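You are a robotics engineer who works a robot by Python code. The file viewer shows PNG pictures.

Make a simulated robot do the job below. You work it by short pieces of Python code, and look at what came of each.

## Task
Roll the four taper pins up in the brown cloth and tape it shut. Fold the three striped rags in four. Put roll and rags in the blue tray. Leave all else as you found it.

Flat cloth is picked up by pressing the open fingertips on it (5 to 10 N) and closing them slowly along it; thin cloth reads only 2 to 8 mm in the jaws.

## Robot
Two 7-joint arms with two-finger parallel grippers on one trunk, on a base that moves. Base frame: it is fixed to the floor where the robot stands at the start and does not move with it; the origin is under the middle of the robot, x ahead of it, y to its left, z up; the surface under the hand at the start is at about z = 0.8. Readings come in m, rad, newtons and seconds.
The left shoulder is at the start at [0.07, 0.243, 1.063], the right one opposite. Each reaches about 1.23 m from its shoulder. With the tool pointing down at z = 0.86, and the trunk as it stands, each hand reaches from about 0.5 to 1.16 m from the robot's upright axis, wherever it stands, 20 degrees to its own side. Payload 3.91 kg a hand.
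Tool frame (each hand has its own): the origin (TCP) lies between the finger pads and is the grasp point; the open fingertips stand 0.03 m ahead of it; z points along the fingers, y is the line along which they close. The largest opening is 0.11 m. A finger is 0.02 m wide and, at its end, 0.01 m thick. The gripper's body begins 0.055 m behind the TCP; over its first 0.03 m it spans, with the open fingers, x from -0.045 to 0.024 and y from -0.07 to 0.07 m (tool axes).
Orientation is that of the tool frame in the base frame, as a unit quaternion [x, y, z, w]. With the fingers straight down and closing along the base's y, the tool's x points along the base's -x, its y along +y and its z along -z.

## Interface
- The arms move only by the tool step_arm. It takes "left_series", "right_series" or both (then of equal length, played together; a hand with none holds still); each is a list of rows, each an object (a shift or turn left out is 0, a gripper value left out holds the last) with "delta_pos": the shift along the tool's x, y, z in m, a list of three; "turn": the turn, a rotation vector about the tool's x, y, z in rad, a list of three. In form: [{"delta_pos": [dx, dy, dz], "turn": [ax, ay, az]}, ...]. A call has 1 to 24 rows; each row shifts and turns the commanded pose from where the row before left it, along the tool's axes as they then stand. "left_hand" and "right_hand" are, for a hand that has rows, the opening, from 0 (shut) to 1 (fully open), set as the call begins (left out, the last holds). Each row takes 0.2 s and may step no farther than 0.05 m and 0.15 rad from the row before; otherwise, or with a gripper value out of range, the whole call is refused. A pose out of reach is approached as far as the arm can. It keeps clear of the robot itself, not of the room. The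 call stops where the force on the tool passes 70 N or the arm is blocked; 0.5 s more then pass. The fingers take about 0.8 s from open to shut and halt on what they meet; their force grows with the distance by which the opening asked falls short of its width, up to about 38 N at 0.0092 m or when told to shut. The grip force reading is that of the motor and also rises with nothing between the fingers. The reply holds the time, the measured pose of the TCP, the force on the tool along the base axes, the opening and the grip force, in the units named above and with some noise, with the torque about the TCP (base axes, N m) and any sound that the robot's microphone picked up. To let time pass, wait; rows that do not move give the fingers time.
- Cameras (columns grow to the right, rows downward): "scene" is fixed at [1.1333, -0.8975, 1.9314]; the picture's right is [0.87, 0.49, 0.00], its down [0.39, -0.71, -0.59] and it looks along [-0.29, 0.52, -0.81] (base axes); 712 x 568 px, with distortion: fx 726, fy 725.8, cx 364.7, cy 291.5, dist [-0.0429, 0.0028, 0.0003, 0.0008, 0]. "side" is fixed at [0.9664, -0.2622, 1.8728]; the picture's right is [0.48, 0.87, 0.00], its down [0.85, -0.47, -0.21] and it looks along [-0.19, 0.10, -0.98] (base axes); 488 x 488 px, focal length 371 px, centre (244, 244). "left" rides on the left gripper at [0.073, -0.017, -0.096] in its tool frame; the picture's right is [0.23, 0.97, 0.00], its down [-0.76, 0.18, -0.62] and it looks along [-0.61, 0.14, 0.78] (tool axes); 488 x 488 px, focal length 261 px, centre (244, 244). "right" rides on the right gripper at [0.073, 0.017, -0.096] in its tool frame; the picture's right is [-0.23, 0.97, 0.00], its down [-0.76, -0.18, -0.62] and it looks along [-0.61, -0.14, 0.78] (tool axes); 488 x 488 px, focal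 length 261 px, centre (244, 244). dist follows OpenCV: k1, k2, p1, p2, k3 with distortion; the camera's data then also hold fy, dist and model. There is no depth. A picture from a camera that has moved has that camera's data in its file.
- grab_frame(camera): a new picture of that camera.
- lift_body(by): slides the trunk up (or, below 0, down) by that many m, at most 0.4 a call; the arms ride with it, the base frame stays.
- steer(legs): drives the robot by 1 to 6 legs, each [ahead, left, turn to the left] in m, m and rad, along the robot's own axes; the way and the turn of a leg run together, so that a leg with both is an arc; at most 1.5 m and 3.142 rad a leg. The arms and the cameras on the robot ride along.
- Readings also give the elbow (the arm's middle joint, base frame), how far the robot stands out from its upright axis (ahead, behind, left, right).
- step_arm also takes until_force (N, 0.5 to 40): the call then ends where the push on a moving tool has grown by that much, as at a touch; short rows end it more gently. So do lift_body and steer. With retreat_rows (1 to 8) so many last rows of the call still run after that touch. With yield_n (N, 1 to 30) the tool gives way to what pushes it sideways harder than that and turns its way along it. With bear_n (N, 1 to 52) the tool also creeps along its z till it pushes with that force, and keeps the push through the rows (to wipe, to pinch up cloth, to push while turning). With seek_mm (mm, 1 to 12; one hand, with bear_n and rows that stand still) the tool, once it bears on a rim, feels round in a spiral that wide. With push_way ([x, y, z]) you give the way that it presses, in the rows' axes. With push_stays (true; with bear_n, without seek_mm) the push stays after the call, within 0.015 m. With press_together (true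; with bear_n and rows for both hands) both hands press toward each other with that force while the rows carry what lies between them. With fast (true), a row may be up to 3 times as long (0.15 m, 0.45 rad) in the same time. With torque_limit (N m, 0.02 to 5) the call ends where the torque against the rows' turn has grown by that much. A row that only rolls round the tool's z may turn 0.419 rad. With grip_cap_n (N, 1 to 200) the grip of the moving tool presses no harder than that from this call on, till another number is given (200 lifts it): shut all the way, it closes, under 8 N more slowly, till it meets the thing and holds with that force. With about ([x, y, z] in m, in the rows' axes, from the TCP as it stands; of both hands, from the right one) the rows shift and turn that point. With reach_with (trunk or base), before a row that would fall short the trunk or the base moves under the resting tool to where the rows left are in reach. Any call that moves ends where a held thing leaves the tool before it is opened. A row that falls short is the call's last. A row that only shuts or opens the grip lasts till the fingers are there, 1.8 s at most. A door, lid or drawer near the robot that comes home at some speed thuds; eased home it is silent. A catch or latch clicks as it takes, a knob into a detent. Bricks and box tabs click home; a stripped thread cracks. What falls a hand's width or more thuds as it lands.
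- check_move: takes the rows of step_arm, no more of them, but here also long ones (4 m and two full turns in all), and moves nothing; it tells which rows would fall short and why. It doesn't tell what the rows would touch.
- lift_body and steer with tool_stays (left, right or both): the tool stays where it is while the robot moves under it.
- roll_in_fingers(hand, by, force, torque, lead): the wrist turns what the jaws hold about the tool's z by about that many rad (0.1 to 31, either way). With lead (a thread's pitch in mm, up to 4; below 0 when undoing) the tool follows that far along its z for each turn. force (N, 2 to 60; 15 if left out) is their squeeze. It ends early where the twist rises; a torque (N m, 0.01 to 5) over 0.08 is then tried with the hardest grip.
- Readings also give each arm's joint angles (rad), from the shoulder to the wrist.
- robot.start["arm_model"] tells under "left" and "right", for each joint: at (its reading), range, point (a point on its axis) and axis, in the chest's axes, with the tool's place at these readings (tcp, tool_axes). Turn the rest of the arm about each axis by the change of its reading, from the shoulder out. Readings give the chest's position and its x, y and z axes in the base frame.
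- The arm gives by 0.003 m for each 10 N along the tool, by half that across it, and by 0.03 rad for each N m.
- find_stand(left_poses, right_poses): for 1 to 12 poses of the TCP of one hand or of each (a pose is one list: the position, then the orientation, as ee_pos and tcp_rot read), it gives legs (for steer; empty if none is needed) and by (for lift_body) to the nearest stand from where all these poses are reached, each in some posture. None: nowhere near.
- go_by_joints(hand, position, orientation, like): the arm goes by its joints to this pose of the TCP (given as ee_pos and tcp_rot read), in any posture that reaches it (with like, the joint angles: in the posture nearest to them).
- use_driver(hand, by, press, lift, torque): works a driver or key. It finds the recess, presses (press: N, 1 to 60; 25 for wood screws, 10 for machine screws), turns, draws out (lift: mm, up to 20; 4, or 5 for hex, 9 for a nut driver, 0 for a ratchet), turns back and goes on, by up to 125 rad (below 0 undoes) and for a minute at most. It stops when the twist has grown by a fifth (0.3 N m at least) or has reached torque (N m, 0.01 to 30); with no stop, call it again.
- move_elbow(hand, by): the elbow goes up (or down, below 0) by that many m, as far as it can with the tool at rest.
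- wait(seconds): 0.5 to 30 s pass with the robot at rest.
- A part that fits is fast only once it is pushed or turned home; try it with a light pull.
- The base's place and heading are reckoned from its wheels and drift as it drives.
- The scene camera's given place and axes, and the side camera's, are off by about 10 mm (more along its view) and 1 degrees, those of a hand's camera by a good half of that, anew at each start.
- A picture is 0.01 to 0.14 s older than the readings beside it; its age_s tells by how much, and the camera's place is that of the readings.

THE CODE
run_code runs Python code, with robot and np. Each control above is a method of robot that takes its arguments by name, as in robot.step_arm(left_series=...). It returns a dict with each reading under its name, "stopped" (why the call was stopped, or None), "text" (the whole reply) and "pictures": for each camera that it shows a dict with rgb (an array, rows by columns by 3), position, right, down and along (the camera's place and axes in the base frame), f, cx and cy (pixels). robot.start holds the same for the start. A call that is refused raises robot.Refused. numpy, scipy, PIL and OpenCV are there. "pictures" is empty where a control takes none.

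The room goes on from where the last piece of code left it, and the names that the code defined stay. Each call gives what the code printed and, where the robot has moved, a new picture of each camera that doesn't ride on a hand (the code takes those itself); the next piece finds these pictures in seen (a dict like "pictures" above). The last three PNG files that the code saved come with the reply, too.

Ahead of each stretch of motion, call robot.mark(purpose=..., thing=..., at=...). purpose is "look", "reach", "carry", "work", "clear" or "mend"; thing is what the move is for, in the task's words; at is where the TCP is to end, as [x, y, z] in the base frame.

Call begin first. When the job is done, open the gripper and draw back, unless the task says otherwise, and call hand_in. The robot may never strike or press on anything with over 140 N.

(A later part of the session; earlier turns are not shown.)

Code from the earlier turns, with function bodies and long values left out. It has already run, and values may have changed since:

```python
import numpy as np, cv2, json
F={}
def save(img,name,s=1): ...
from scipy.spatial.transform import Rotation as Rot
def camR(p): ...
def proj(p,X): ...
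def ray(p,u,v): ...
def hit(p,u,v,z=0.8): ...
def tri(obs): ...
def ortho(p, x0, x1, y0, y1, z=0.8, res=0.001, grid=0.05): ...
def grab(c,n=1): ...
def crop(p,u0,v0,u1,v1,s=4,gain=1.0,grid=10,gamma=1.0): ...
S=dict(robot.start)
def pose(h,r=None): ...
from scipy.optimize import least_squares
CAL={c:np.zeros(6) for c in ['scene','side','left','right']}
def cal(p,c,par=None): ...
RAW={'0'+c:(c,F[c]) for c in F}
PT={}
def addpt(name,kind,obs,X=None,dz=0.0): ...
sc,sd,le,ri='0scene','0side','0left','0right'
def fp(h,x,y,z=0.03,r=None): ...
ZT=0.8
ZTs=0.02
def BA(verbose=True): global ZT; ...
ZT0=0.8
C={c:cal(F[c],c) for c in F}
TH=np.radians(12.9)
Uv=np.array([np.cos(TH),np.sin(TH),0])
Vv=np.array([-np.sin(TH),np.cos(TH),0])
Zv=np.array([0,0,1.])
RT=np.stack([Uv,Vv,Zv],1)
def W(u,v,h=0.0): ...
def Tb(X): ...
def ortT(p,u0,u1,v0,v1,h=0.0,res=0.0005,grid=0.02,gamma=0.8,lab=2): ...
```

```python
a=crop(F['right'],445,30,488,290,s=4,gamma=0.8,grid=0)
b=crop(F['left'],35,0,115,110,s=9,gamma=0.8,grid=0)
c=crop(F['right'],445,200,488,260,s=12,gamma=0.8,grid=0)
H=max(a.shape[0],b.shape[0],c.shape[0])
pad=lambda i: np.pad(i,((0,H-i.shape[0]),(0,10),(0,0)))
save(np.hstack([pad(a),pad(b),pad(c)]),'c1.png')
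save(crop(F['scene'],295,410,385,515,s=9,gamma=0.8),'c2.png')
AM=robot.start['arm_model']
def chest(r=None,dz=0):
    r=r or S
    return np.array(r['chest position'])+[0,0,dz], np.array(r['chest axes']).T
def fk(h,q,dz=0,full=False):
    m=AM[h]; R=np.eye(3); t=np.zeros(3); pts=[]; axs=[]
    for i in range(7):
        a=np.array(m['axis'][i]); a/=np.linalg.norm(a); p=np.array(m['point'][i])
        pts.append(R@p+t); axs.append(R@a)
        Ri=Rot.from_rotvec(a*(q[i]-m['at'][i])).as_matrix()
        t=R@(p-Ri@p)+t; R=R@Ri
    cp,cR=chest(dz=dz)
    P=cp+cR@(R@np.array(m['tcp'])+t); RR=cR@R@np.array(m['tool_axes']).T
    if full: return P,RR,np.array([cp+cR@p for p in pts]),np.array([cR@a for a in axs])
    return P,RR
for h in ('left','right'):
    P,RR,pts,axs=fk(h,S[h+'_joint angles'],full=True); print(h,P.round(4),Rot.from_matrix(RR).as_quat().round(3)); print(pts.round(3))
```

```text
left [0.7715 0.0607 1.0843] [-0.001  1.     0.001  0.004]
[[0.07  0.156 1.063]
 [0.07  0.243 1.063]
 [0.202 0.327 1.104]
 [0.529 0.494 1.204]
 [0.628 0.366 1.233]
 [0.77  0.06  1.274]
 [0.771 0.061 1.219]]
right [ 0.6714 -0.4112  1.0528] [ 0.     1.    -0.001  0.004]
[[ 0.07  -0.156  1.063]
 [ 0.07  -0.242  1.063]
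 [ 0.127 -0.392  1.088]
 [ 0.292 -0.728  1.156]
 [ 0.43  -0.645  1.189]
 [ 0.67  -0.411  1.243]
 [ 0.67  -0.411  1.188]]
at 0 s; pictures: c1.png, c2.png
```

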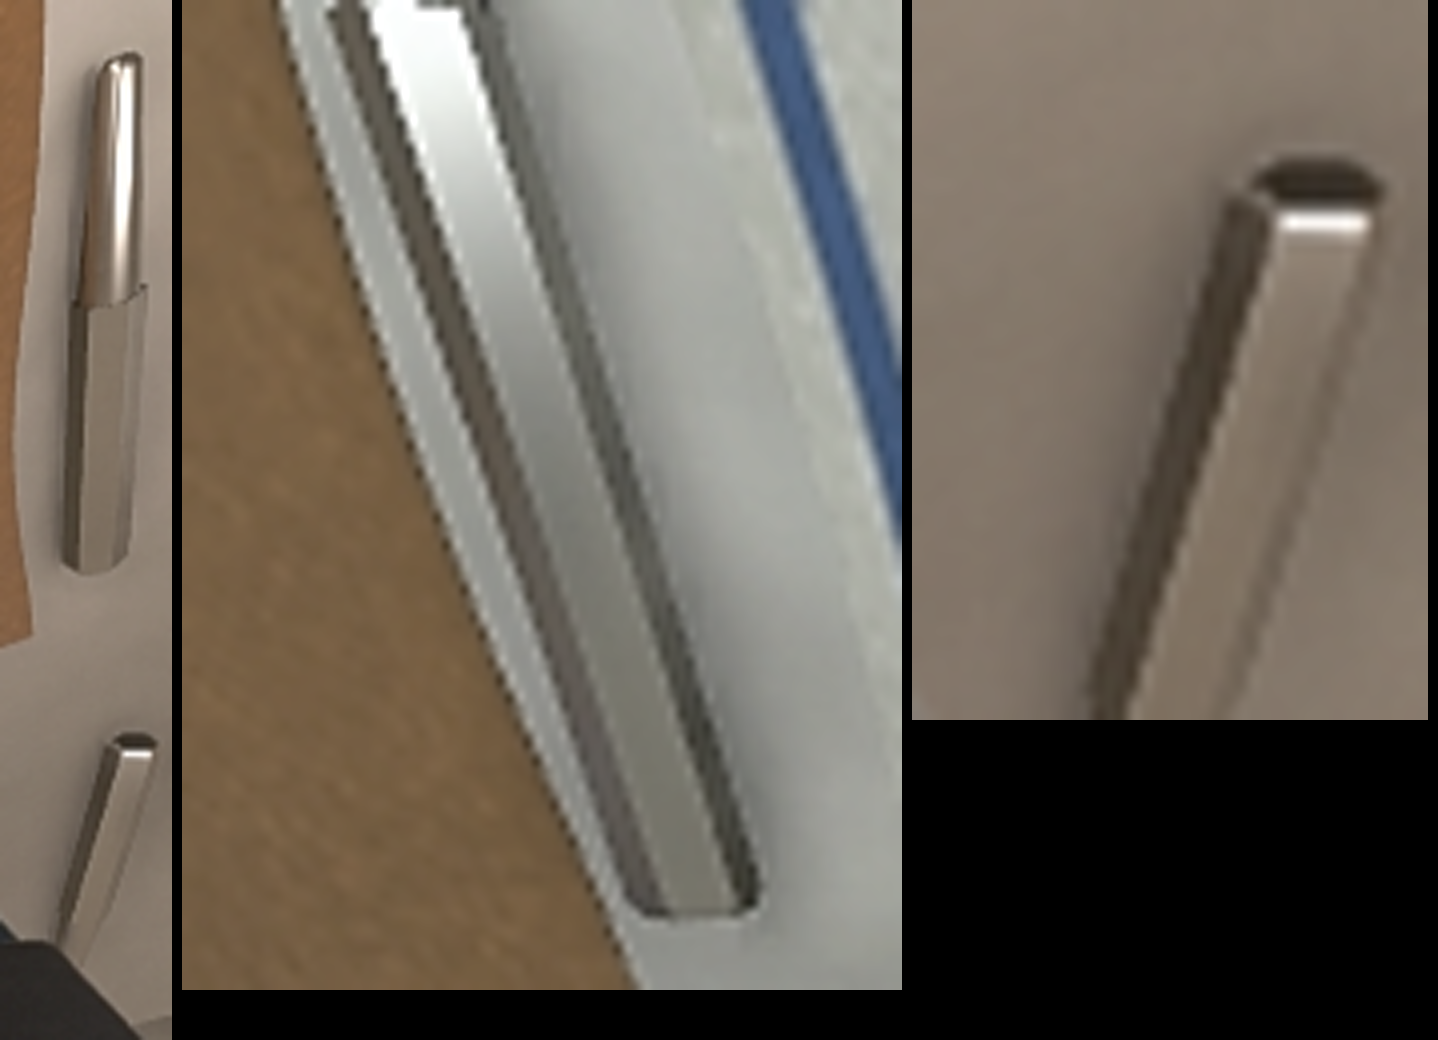

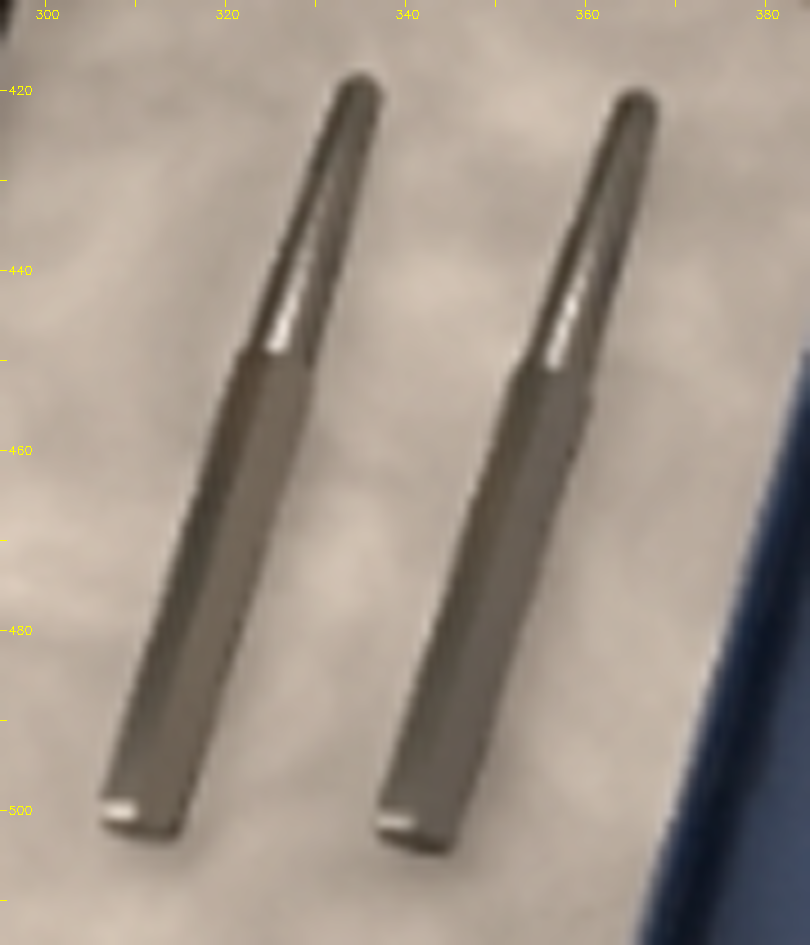

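```python
from scipy.spatial.transform import Slerp
R0=np.diag([-1.,1,-1])
def ori(yaw=0,lu=0,lv=0):
    # yaw about the vertical; lu, lv: the gripper's body leans toward +u, +v (degrees, bench frame)
    return Rot.from_matrix(RT)*Rot.from_euler('y',lu,degrees=True)*Rot.from_euler('x',-lv,degrees=True)*Rot.from_euler('z',yaw,degrees=True)*Rot.from_matrix(R0)
def tip(h,r=None):
    P,R=pose(h,r); return Tb(P+R.apply([0,0,.03]))
def wp(u,v,h,R,sp=1.0,r=0.03): return dict(p=W(u,v,h),R=R,sp=sp,r=r)   # fingertip centre
def tcp(w): return w['p']-w['R'].apply([0,0,.03])
def dense(h,wps,start=None):
    P,R=start or pose(h)
    ws=[dict(p=P+R.apply([0,0,.03]),R=R,sp=1,r=0)]+list(wps); n=len(ws)
    ps=np.array([w['p'] for w in ws]); L=np.linalg.norm(np.diff(ps,axis=0),axis=1)+1e-9
    sl=Slerp(np.arange(n),Rot.concatenate([w['R'] for w in ws]))
    ss=np.linspace(0,n-1,(n-1)*200+1); out=np.stack([np.interp(ss,np.arange(n),ps[:,k]) for k in range(3)],1)
    for i in range(1,n-1):
        a=min(ws[i]['r']/L[i-1],.5); b=min(ws[i]['r']/L[i],.5)
        if a<=0 or b<=0: continue
        A=ps[i]+(ps[i-1]-ps[i])*a; B=ps[i]+(ps[i+1]-ps[i])*b
        m=(ss>=i-a)&(ss<=i+b); t=np.interp(ss[m],[i-a,i,i+b],[0,.5,1])[:,None]
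        out[m]=(1-t)**2*A+2*t*(1-t)*ps[i]+t**2*B
    Rs=sl(ss); T=out-Rs.apply([0,0,.03])
    sp=np.array([ws[min(int(s)+1,n-1)]['sp'] for s in ss[:-1]])
    c=np.maximum(np.linalg.norm(np.diff(T,axis=0),axis=1)/(0.046*sp),(Rs[:-1].inv()*Rs[1:]).magnitude()/0.142)+1e-7
    return T,Rs,np.r_[0,np.cumsum(c)]
def prof(N):
    w=np.ones(N)
    if N>=3: w[0]=.55; w[-1]=.45
    return np.r_[0,np.cumsum(w)]/w.sum()
def nrows(D): return max(2,int(np.ceil(D[2][-1]+1.0)))
def torows(D,N):
    T,Rs,c=D; k=np.interp(prof(N)*c[-1],c,np.arange(len(c)))
    Tp=np.stack([np.interp(k,np.arange(len(c)),T[:,j]) for j in range(3)],1); Rp=Slerp(np.arange(len(c)),Rs)(np.clip(k,0,len(c)-1))
    return [dict(delta_pos=Rp[i].inv().apply(Tp[i+1]-Tp[i]).tolist(),turn=(Rp[i].inv()*Rp[i+1]).as_rotvec().tolist()) for i in range(N)]
Z0=dict(delta_pos=[0,0,0],turn=[0,0,0])
def rep(r,hands=('left','right')):
    s='t=%.1f stop=%s'%(r['time'],r['stopped'])
    for h in hands:
        s+='\n  %s tip=%s open=%.4f grip=%.1f F=%s'%(h,tip(h,r).round(4),r[h+'_opening'],r[h+'_finger_force'],(RT.T@np.array(r[h+'_ft_force'])).round(1))
    ex=[l for l in r['text'].split('\n') if not l.startswith(('time','left_','right_','trunk travel','robot x','stands out','chest'))]
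    print(s+('\n  '+' | '.join(ex) if ex else ''))
def upd(r):
    S.update({k:v for k,v in r.items() if k not in('pictures',)}); return r
def plan(left=None,right=None,N=None,pre=0,post=0):
    D={h:dense(h,w) for h,w in (('left',left),('right',right)) if w}
    N=max([N or 0]+[nrows(d) for d in D.values()])
    return {h+'_series':[Z0]*pre+torows(d,N)+[Z0]*post for h,d in D.items()}
def go(left=None,right=None,lo=None,ro=None,N=None,pre=0,post=0,quiet=False,**kw):
    a=plan(left,right,N,pre,post); n=len(next(iter(a.values())))
    for h,o in (('left',lo),('right',ro)):
        if o is not None:
            a.setdefault(h+'_series',[Z0]*n); kw[h+'_hand']=float(np.clip(o/0.11,0,1))
    k=int(np.ceil(n/24)); m=int(np.ceil(n/k))
    for i in range(k):
        r=upd(robot.step_arm(**{s:v[i*m:(i+1)*m] for s,v in a.items()},**kw))
        if r['stopped']: break
    if not quiet or r['stopped']: rep(r,[s[:-7] for s in a])
    return r
def grip(lo=None,ro=None,n=1,**kw):
    a={}
    for h,o in (('left',lo),('right',ro)):
        if o is not None: a[h+'_series']=[Z0]*n; a[h+'_hand']=float(np.clip(o/0.11,0,1))
    r=upd(robot.step_arm(**a,**kw)); rep(r,[h for h in('left','right') if h+'_hand' in a]); return r
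def chk(left=None,right=None):
    a={}; n=max(len(left or []),len(right or []))
    for h,w in (('left',left),('right',right)):
        if not w: continue
        P,R=pose(h); rows=[]
        for x in w:
            rows.append(dict(delta_pos=R.inv().apply(tcp(x)-P).tolist(),turn=(R.inv()*x['R']).as_rotvec().tolist())); P,R=tcp(x),x['R']
        a[h+'_series']=rows+[Z0]*(n-len(rows))
    r=robot.check_move(**a); print(r['text']); return r
def mark(purpose,thing,w): robot.mark(purpose=purpose,thing=thing,at=[float(x) for x in (tcp(w) if isinstance(w,dict) else w)])
def see(c,n=3): 
    p=grab(c,n); q=cal(p,c); q['raw']=p; return q
chk(left=[wp(.70,-.306,.004,ori(0)),wp(.557,-.461,.005,ori(-90)),wp(.919,-.299,.004,ori(-188.8)),wp(.565,-.461,.02,ori(-90)),wp(.505,-.38,0,ori(0,-20,15))])
chk(right=[wp(.716,-.711,.004,ori(-88)),wp(.586,-.461,.005,ori(-90)),wp(.765,-.70,.004,ori(-90)),wp(.572,-.461,.02,ori(-90)),wp(.505,-.52,0,ori(0,-20,-15))])
```

```text
left hand would fall short: row 2, 3, 4, 5 (row 2: the arm would meet the other arm; short by 0.019 m and 0.14 rad; another posture of the arm reaches the last pose; with reach_with the robot looks for a place from which the rows are in reach)
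every row is in reach
at 0 s; pictures: scene, side
```

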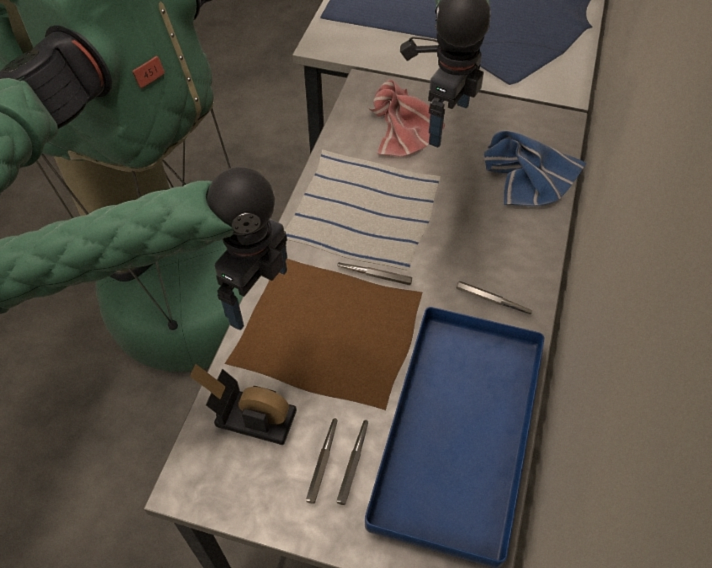

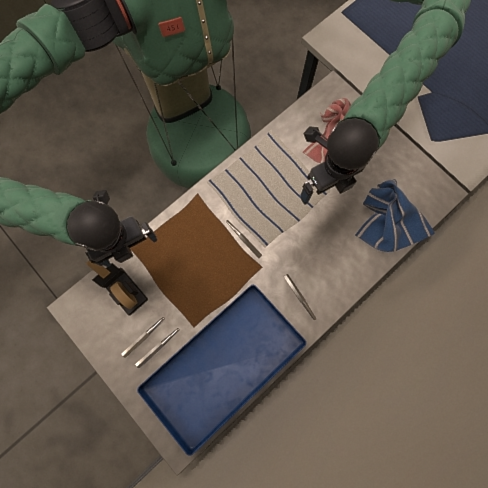

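```python
L1=wp(.70,-.306,.045,ori(0)); R1=wp(.7158,-.711,.045,ori(-88.1))
mark('reach','taper pins',R1)
r=go(left=[wp(.705,-.29,.11,ori(0),r=.05),L1],right=[wp(.712,-.70,.17,ori(-80),r=.05),R1],lo=.032,ro=.032)
pl=see('left'); pr=see('right')
save(np.hstack([cv2.resize(pl['rgb'],None,fx=1.6,fy=1.6),cv2.resize(pr['rgb'],None,fx=1.6,fy=1.6)]),'c1.png')
save(np.hstack([ortT(pl,.60,.80,-.38,-.24,h=.008,res=.00025,grid=.01),ortT(pr,.65,.85,-.80,-.60,h=.008,res=.00025,grid=.01)]),'c2.png')
print(S['left_joint angles'],S['right_joint angles'],S['left_elbow'],S['right_elbow'],S['chest position'])
```

```text
t=3.6 stop=None
  left tip=[ 0.6991 -0.3049  0.0471] open=0.0316 grip=0.0 F=[0.4 0.2 0.1]
  right tip=[ 0.7151 -0.7094  0.0474] open=0.0316 grip=0.0 F=[-0.5 -0.7  0. ]
  left joints allow a turn about the tool's z of: [4.538, -1.396] | right joints allow a turn about the tool's z of: [4.363, -1.571]
[1.696, 0.251, -1.707, 1.627, 1.679, -1.452, 1.585] [1.791, 1.033, -1.868, 1.457, -1.454, 1.47, -1.431] [0.599, 0.342, 1.124] [0.373, -0.689, 1.118] [0.011, -0.0041, 1.0614]
at 4 s; pictures: scene, side, c1.png, c2.png
```

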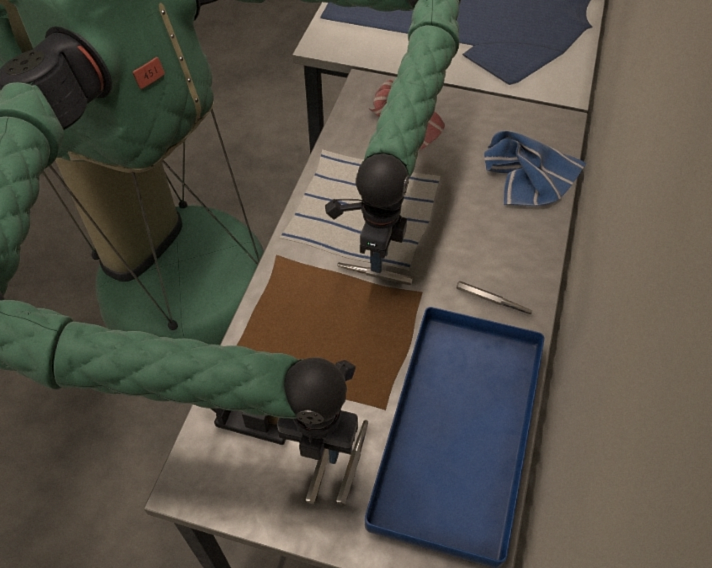

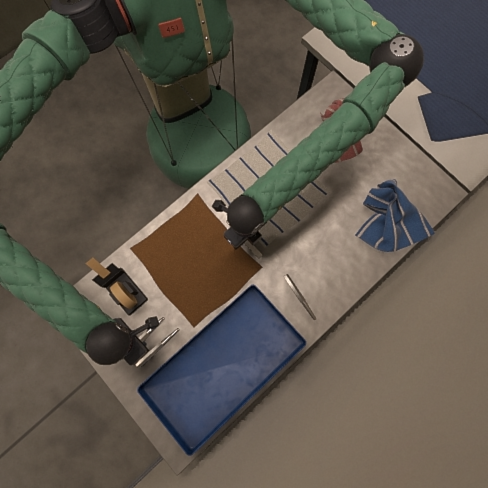

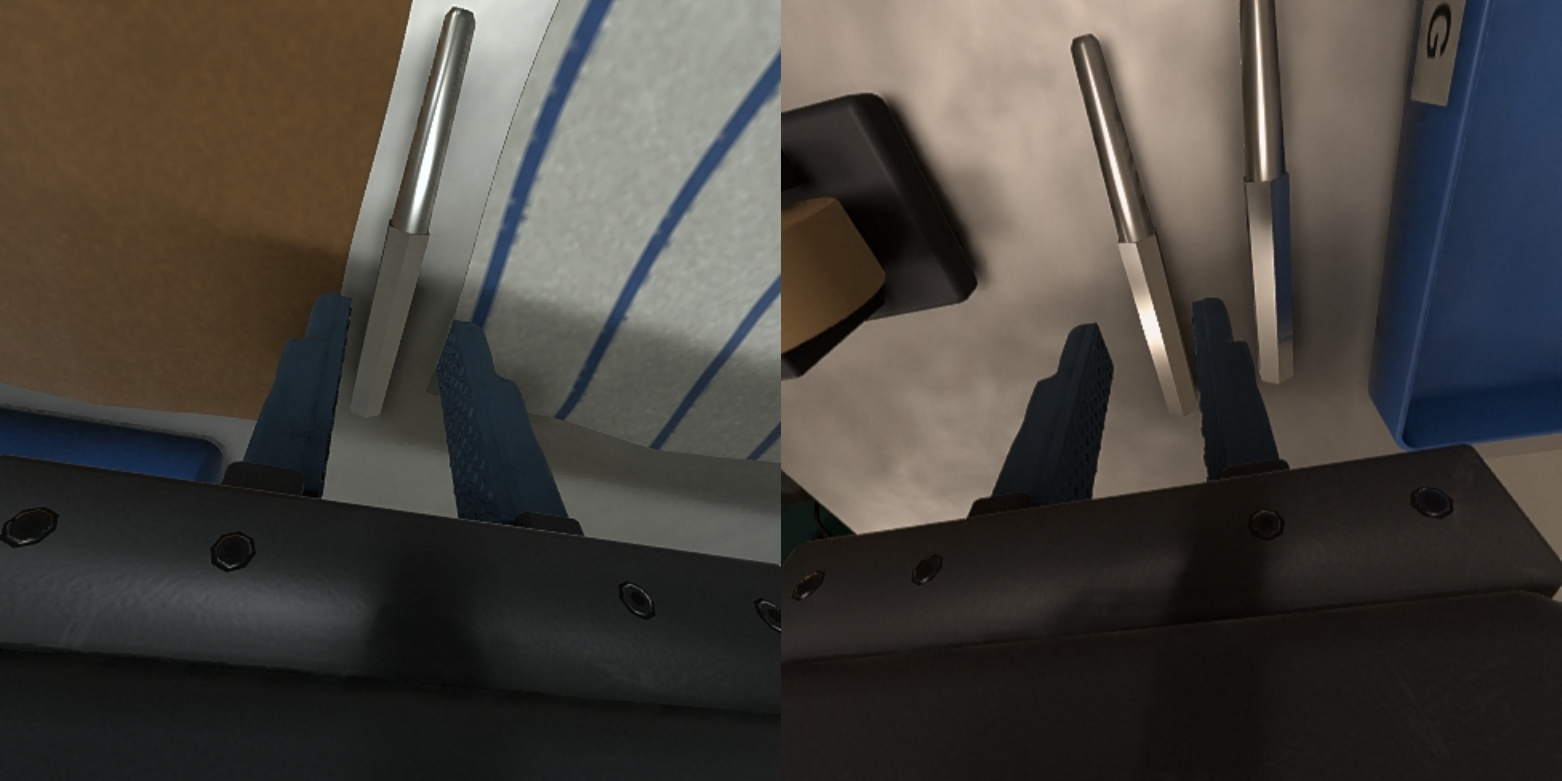

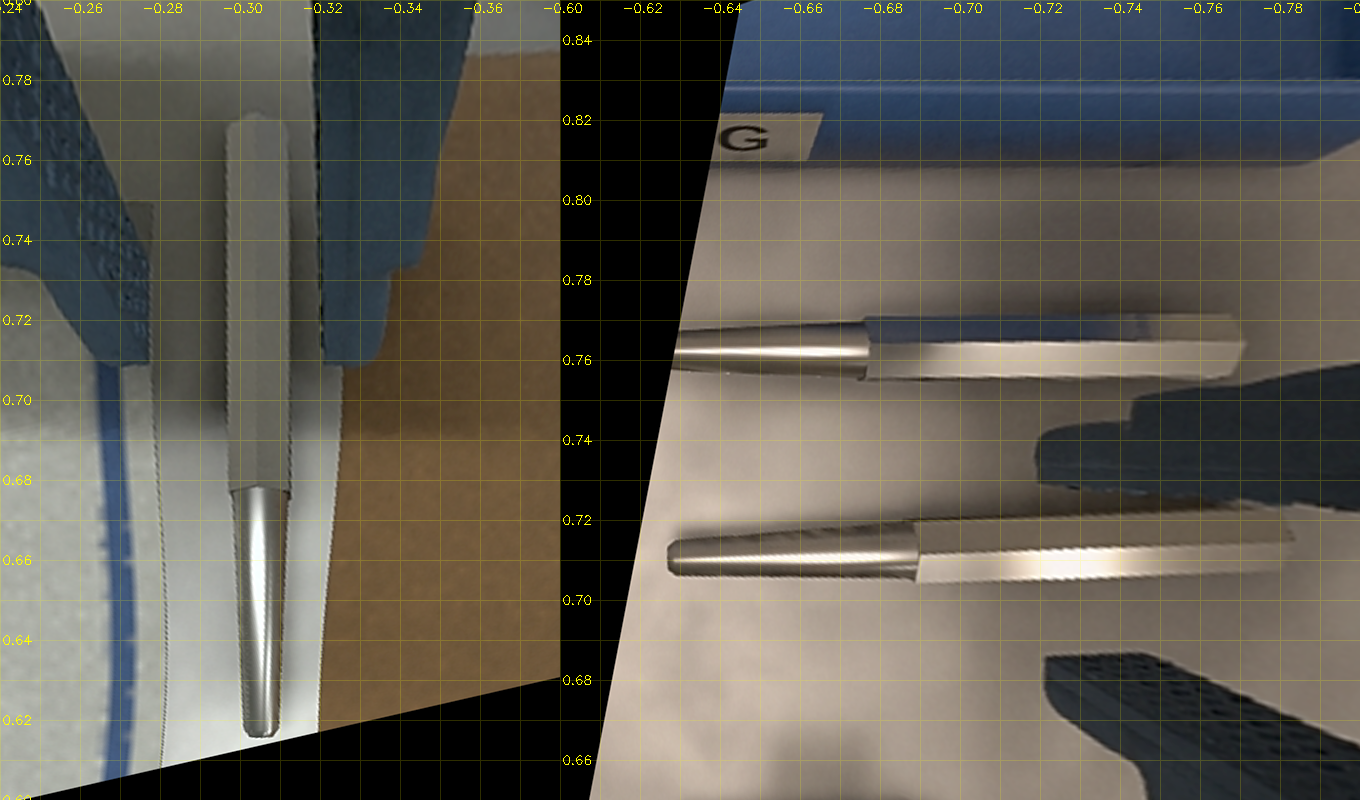

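```python
CAMT={}
for h in ('left','right'):
    P,R=pose(h,robot.start); p0=robot.start['pictures'][h]
    CAMT[h]=(R.inv().apply(p0['position']-P), R.inv().apply(camR(p0)))
def pose_cam(h,p=None):
    p=p or robot.grab_frame(camera=h)['pictures'][h]
    R,_=Rot.align_vectors(camR(p),CAMT[h][1]); return p['position']-R.apply(CAMT[h][0]),R
for h in ('left','right'):
    P,R=pose_cam(h); print(h,Tb(P+R.apply([0,0,.03])).round(4),tip(h).round(4))
L2=wp(.70,-.3048,.004,ori(0),sp=.4); R2=wp(.7135,-.711,.004,ori(-88.2),sp=.4)
mark('reach','taper pins',R2)
go(left=[L2],right=[R2])
grip(lo=0,ro=0)
pl=see('left'); pr=see('right')
save(np.hstack([cv2.resize(pl['rgb'],None,fx=1.6,fy=1.6),cv2.resize(pr['rgb'],None,fx=1.6,fy=1.6)]),'c1.png')
```

```text
left [ 0.6992 -0.305   0.047 ] [ 0.6991 -0.3049  0.0471]
right [ 0.7146 -0.7096  0.0476] [ 0.7151 -0.7094  0.0474]
t=5.0 stop=None
  left tip=[ 0.6996 -0.3044  0.0044] open=0.0319 grip=0.2 F=[-0.2  0.8  1.9]
  right tip=[ 0.7149 -0.7112  0.0178] open=0.0316 grip=0.4 F=[-1.  -0.3 30.7]
  left joints allow a turn about the tool's z of: [4.538, -1.396] | right joints allow a turn about the tool's z of: [4.363, -1.571]
t=5.8 stop=None
  left tip=[ 0.6997 -0.3054  0.0044] open=0.0165 grip=38.1 F=[0.1 0.2 0.9]
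  right tip=[ 0.7131 -0.712   0.0181] open=0.0000 grip=28.9 F=[-7.6 -0.4 32.4]
  left joints allow a turn about the tool's z of: [4.538, -1.396] | right joints allow a turn about the tool's z of: [4.363, -1.571]
at 6 s; pictures: scene, side, c1.png
```

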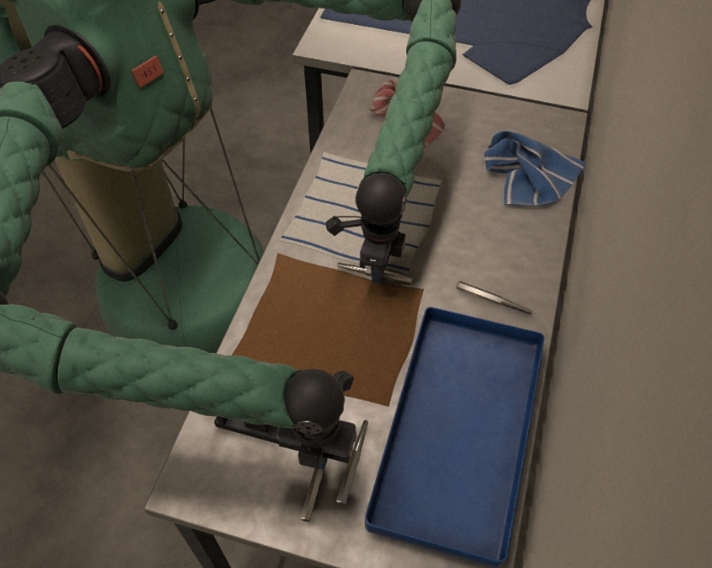

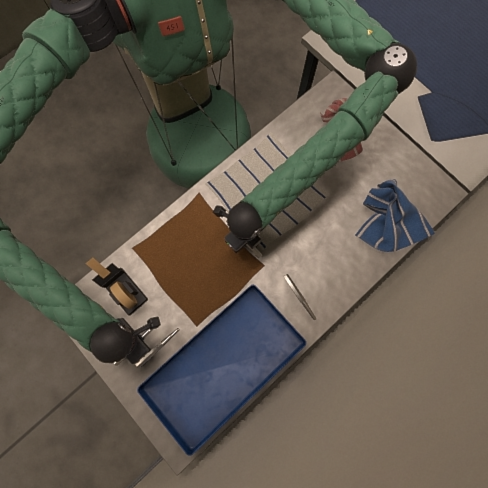

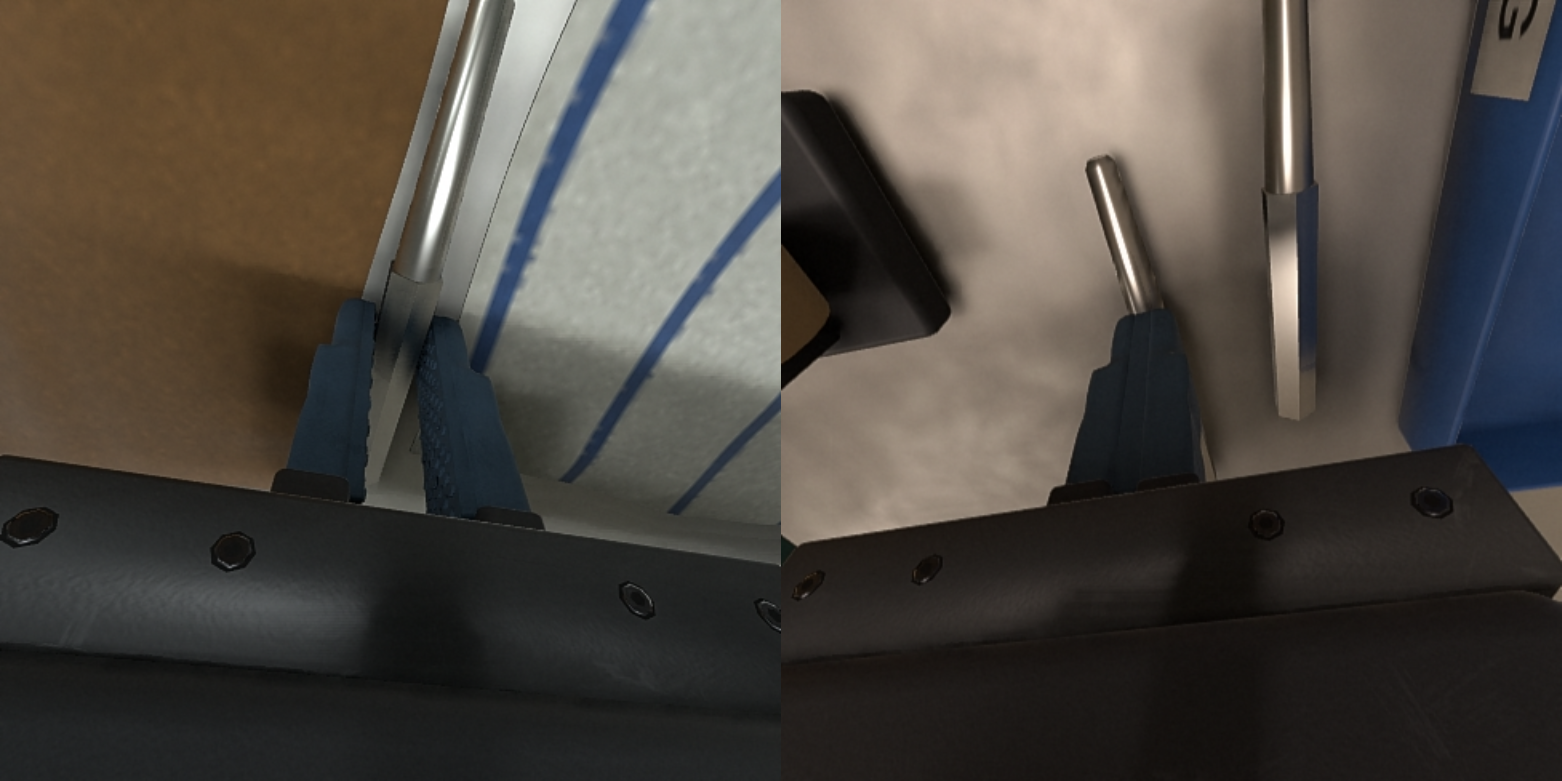

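```python
print(S['text'])
Fv=RT.T@np.array(S['right_ft_force']); Tv=RT.T@np.array(S['right_ft_torque']); print(Fv,Tv)
print('lever (u,v) if force is vertical:',-Tv[1]/Fv[2],Tv[0]/Fv[2])
ps=see('scene'); pd=see('side')
save(crop(ps,190,330,400,540,s=5,gamma=0.55),'c1.png')
save(crop(pd,50,240,200,390,s=7,gamma=0.55),'c2.png')
save(ortT(pr,.55,.85,-.85,-.55,h=.008,res=.0003,grid=.01),'c3.png')
```

```text
time: 5.8
left_ee_pos: [0.7502, -0.1416, 0.8313]
left_tcp_rot: [-0.114, 0.993, 0.002, 0.001]
left_ft_force: [0.1, 0.2, 0.9]
left_mean force: [-0.1, 0.75, 1.53]
left_ft_torque: [-0.04, 0.07, 0.04]
left_opening: 0.0165
left_finger_force: 38.1
left_joint angles: [1.646, 0.241, -1.731, 1.609, 1.632, -1.426, 1.588]
left_elbow: [0.603, 0.335, 1.097]
right_ee_pos: [0.8539, -0.5348, 0.845]
right_tcp_rot: [0.611, 0.792, 0.001, 0.002]
right_ft_force: [-7.3, -2.1, 32.4]
right_mean force: [-4.6, -1.66, 31.96]
right_ft_torque: [0.0, 0.21, -0.03]
right_opening: 0.0
right_finger_force: 28.9
right_joint angles: [1.744, 1.031, -1.866, 1.447, -1.47, 1.429, -1.431]
right_elbow: [0.375, -0.689, 1.105]
left joints allow a turn about the tool's z of: [4.538, -1.396]
right joints allow a turn about the tool's z of: [4.363, -1.571]
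trunk travel left (down, up): [-0.508, 0.432]
robot x, y, heading: [-0.0008, 0.0014, -0.003]
stands out: [0.91, 0.27, 0.41, 0.78]
chest position: [0.007, -0.0023, 1.0615]
chest axes: [[1.0, -0.0002, -0.0066], [0.0002, 1.0, 0.0022], [0.0066, -0.0022, 1.0]]
[-7.58458196 -0.41727266 32.4       ] [ 0.04688252  0.20469985 -0.03      ]
lever (u,v) if force is vertical: -0.0063178966290171786 0.001446991492663574
at 6 s; pictures: c1.png, c2.png, c3.png
```

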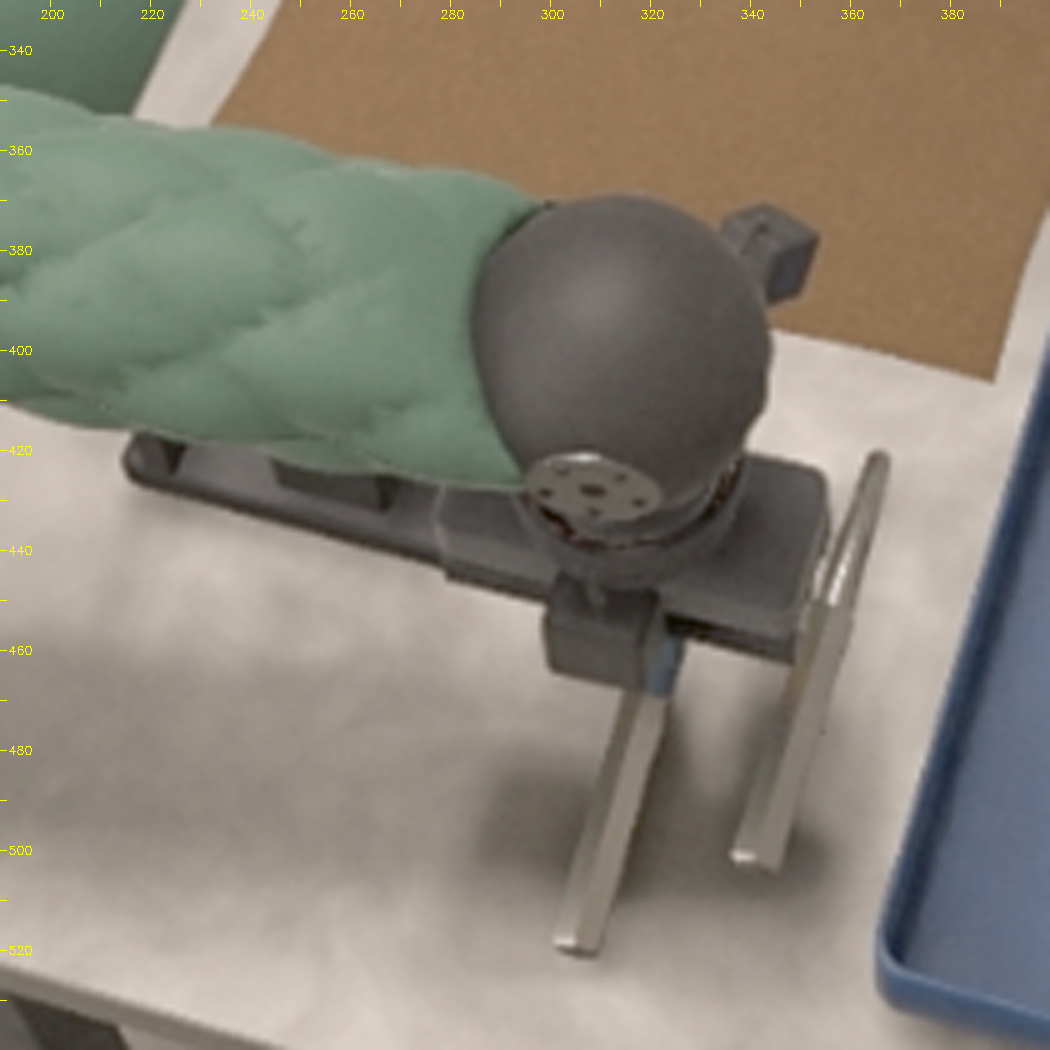

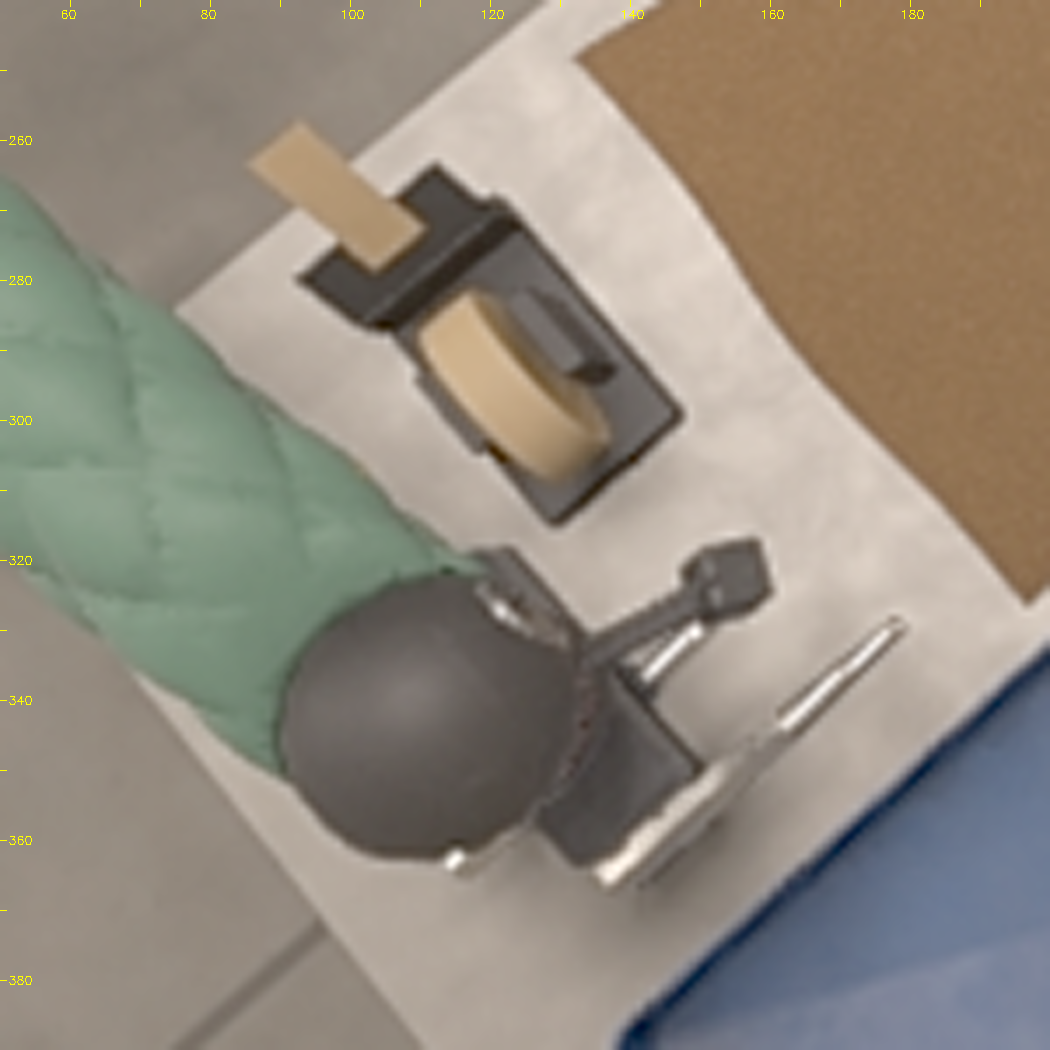

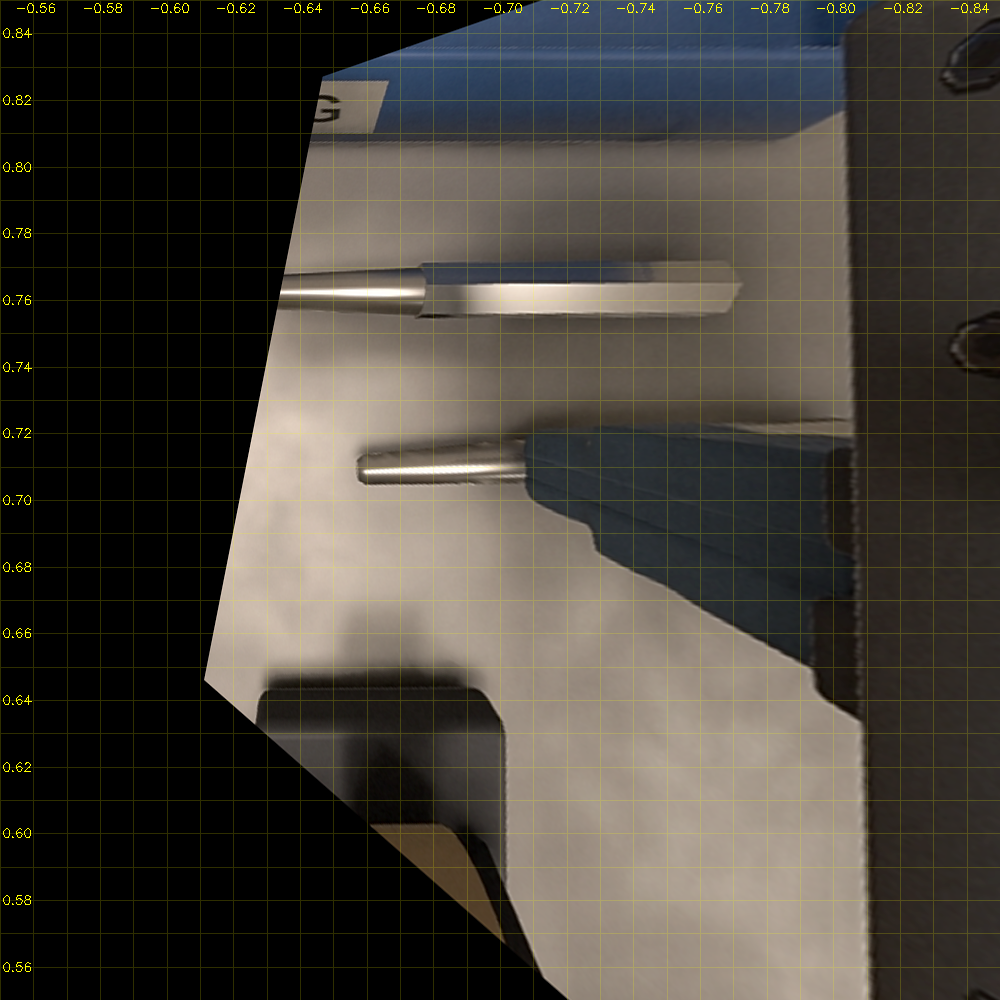

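```python
w=wp(.713,-.738,.045,ori(-88.2))
mark('mend','taper pins',w)
go(right=[wp(.7131,-.712,.04,ori(-88.2),r=.01),w])
pr=see('right')
save(ortT(pr,.62,.82,-.85,-.62,h=.009,res=.00025,grid=.01),'c1.png')
ps=see('scene'); pd=see('side')
save(np.hstack([ortT(ps,.46,.82,-.62,-.26,h=.002,res=.0005),ortT(pd,.46,.82,-.62,-.26,h=.002,res=.0005)]),'c2.png')
```

```text
t=6.6 stop=None
  right tip=[ 0.7134 -0.7372  0.031 ] open=0.0000 grip=29.4 F=[ 0.1 -0.  -0.2]
  right joints allow a turn about the tool's z of: [4.538, -1.396]
at 7 s; pictures: scene, side, c1.png, c2.png
```

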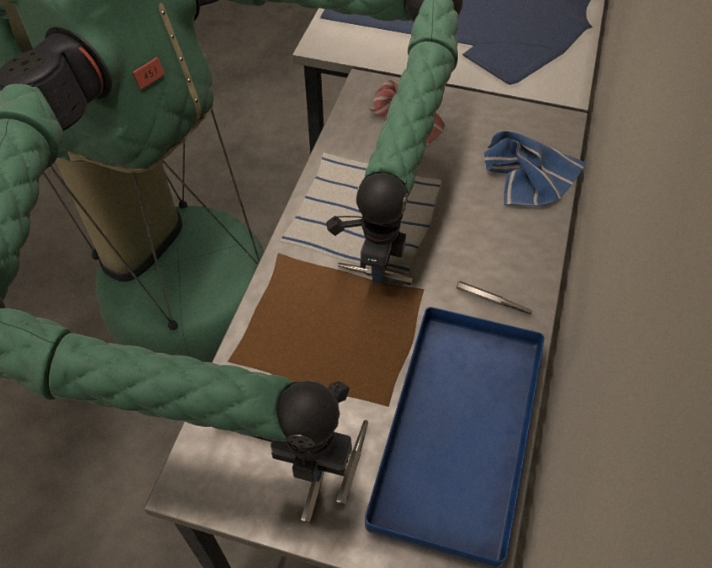

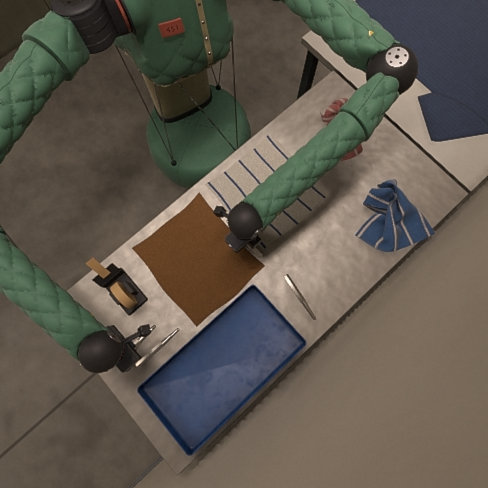

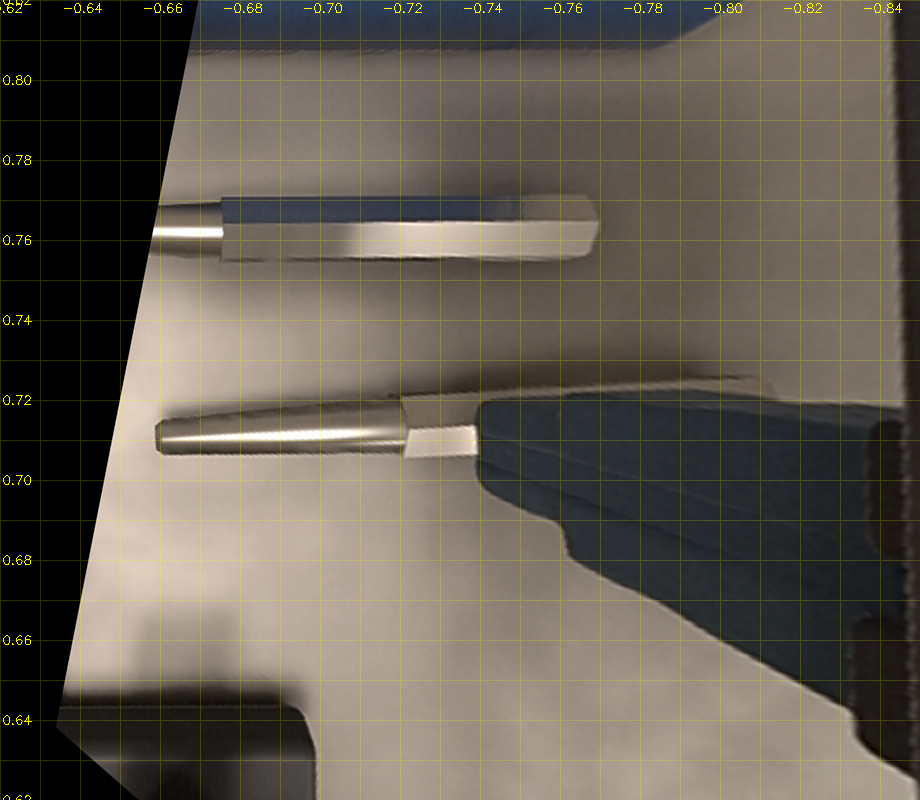

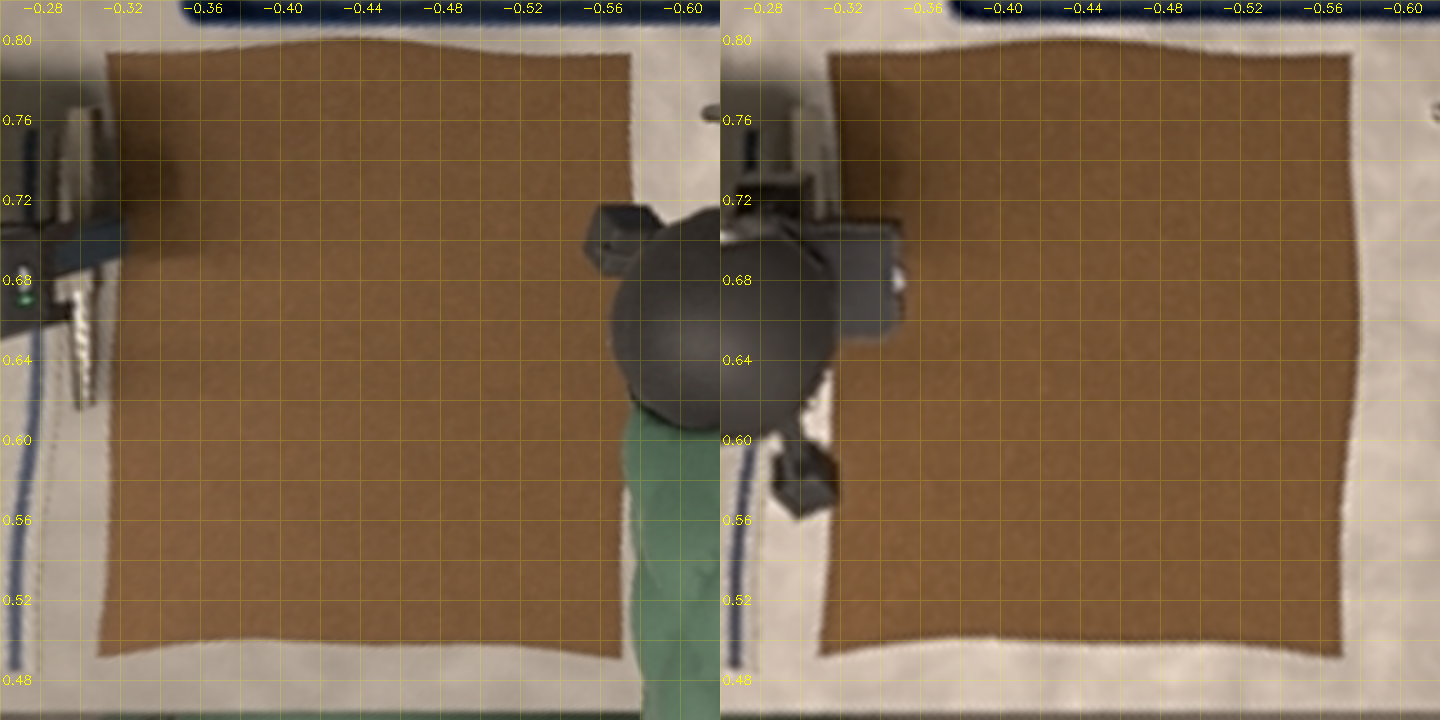

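```python
w=wp(.7145,-.744,.005,ori(-88.2),sp=.4)
mark('mend','taper pins',w)
r=go(right=[wp(.7145,-.744,.03,ori(-88.2),r=.003),w],ro=.042,pre=2,until_force=5)
pr=see('right')
if tip('right')[2]<.008:
    grip(ro=0)
pr2=see('right')
save(np.hstack([cv2.resize(pr['rgb'],None,fx=1.6,fy=1.6),cv2.resize(pr2['rgb'],None,fx=1.6,fy=1.6)]),'c1.png')
```

```text
t=9.6 stop=None
  right tip=[ 0.7139 -0.7442  0.0042] open=0.0421 grip=0.0 F=[-0.2 -0.4  0.4]
  right joints allow a turn about the tool's z of: [4.538, -1.396]
t=10.4 stop=None
  right tip=[ 0.7141 -0.7447  0.0052] open=0.0165 grip=38.1 F=[-0.7  0.8  0.5]
  right joints allow a turn about the tool's z of: [4.538, -1.396]
at 10 s; pictures: scene, side, c1.png
```

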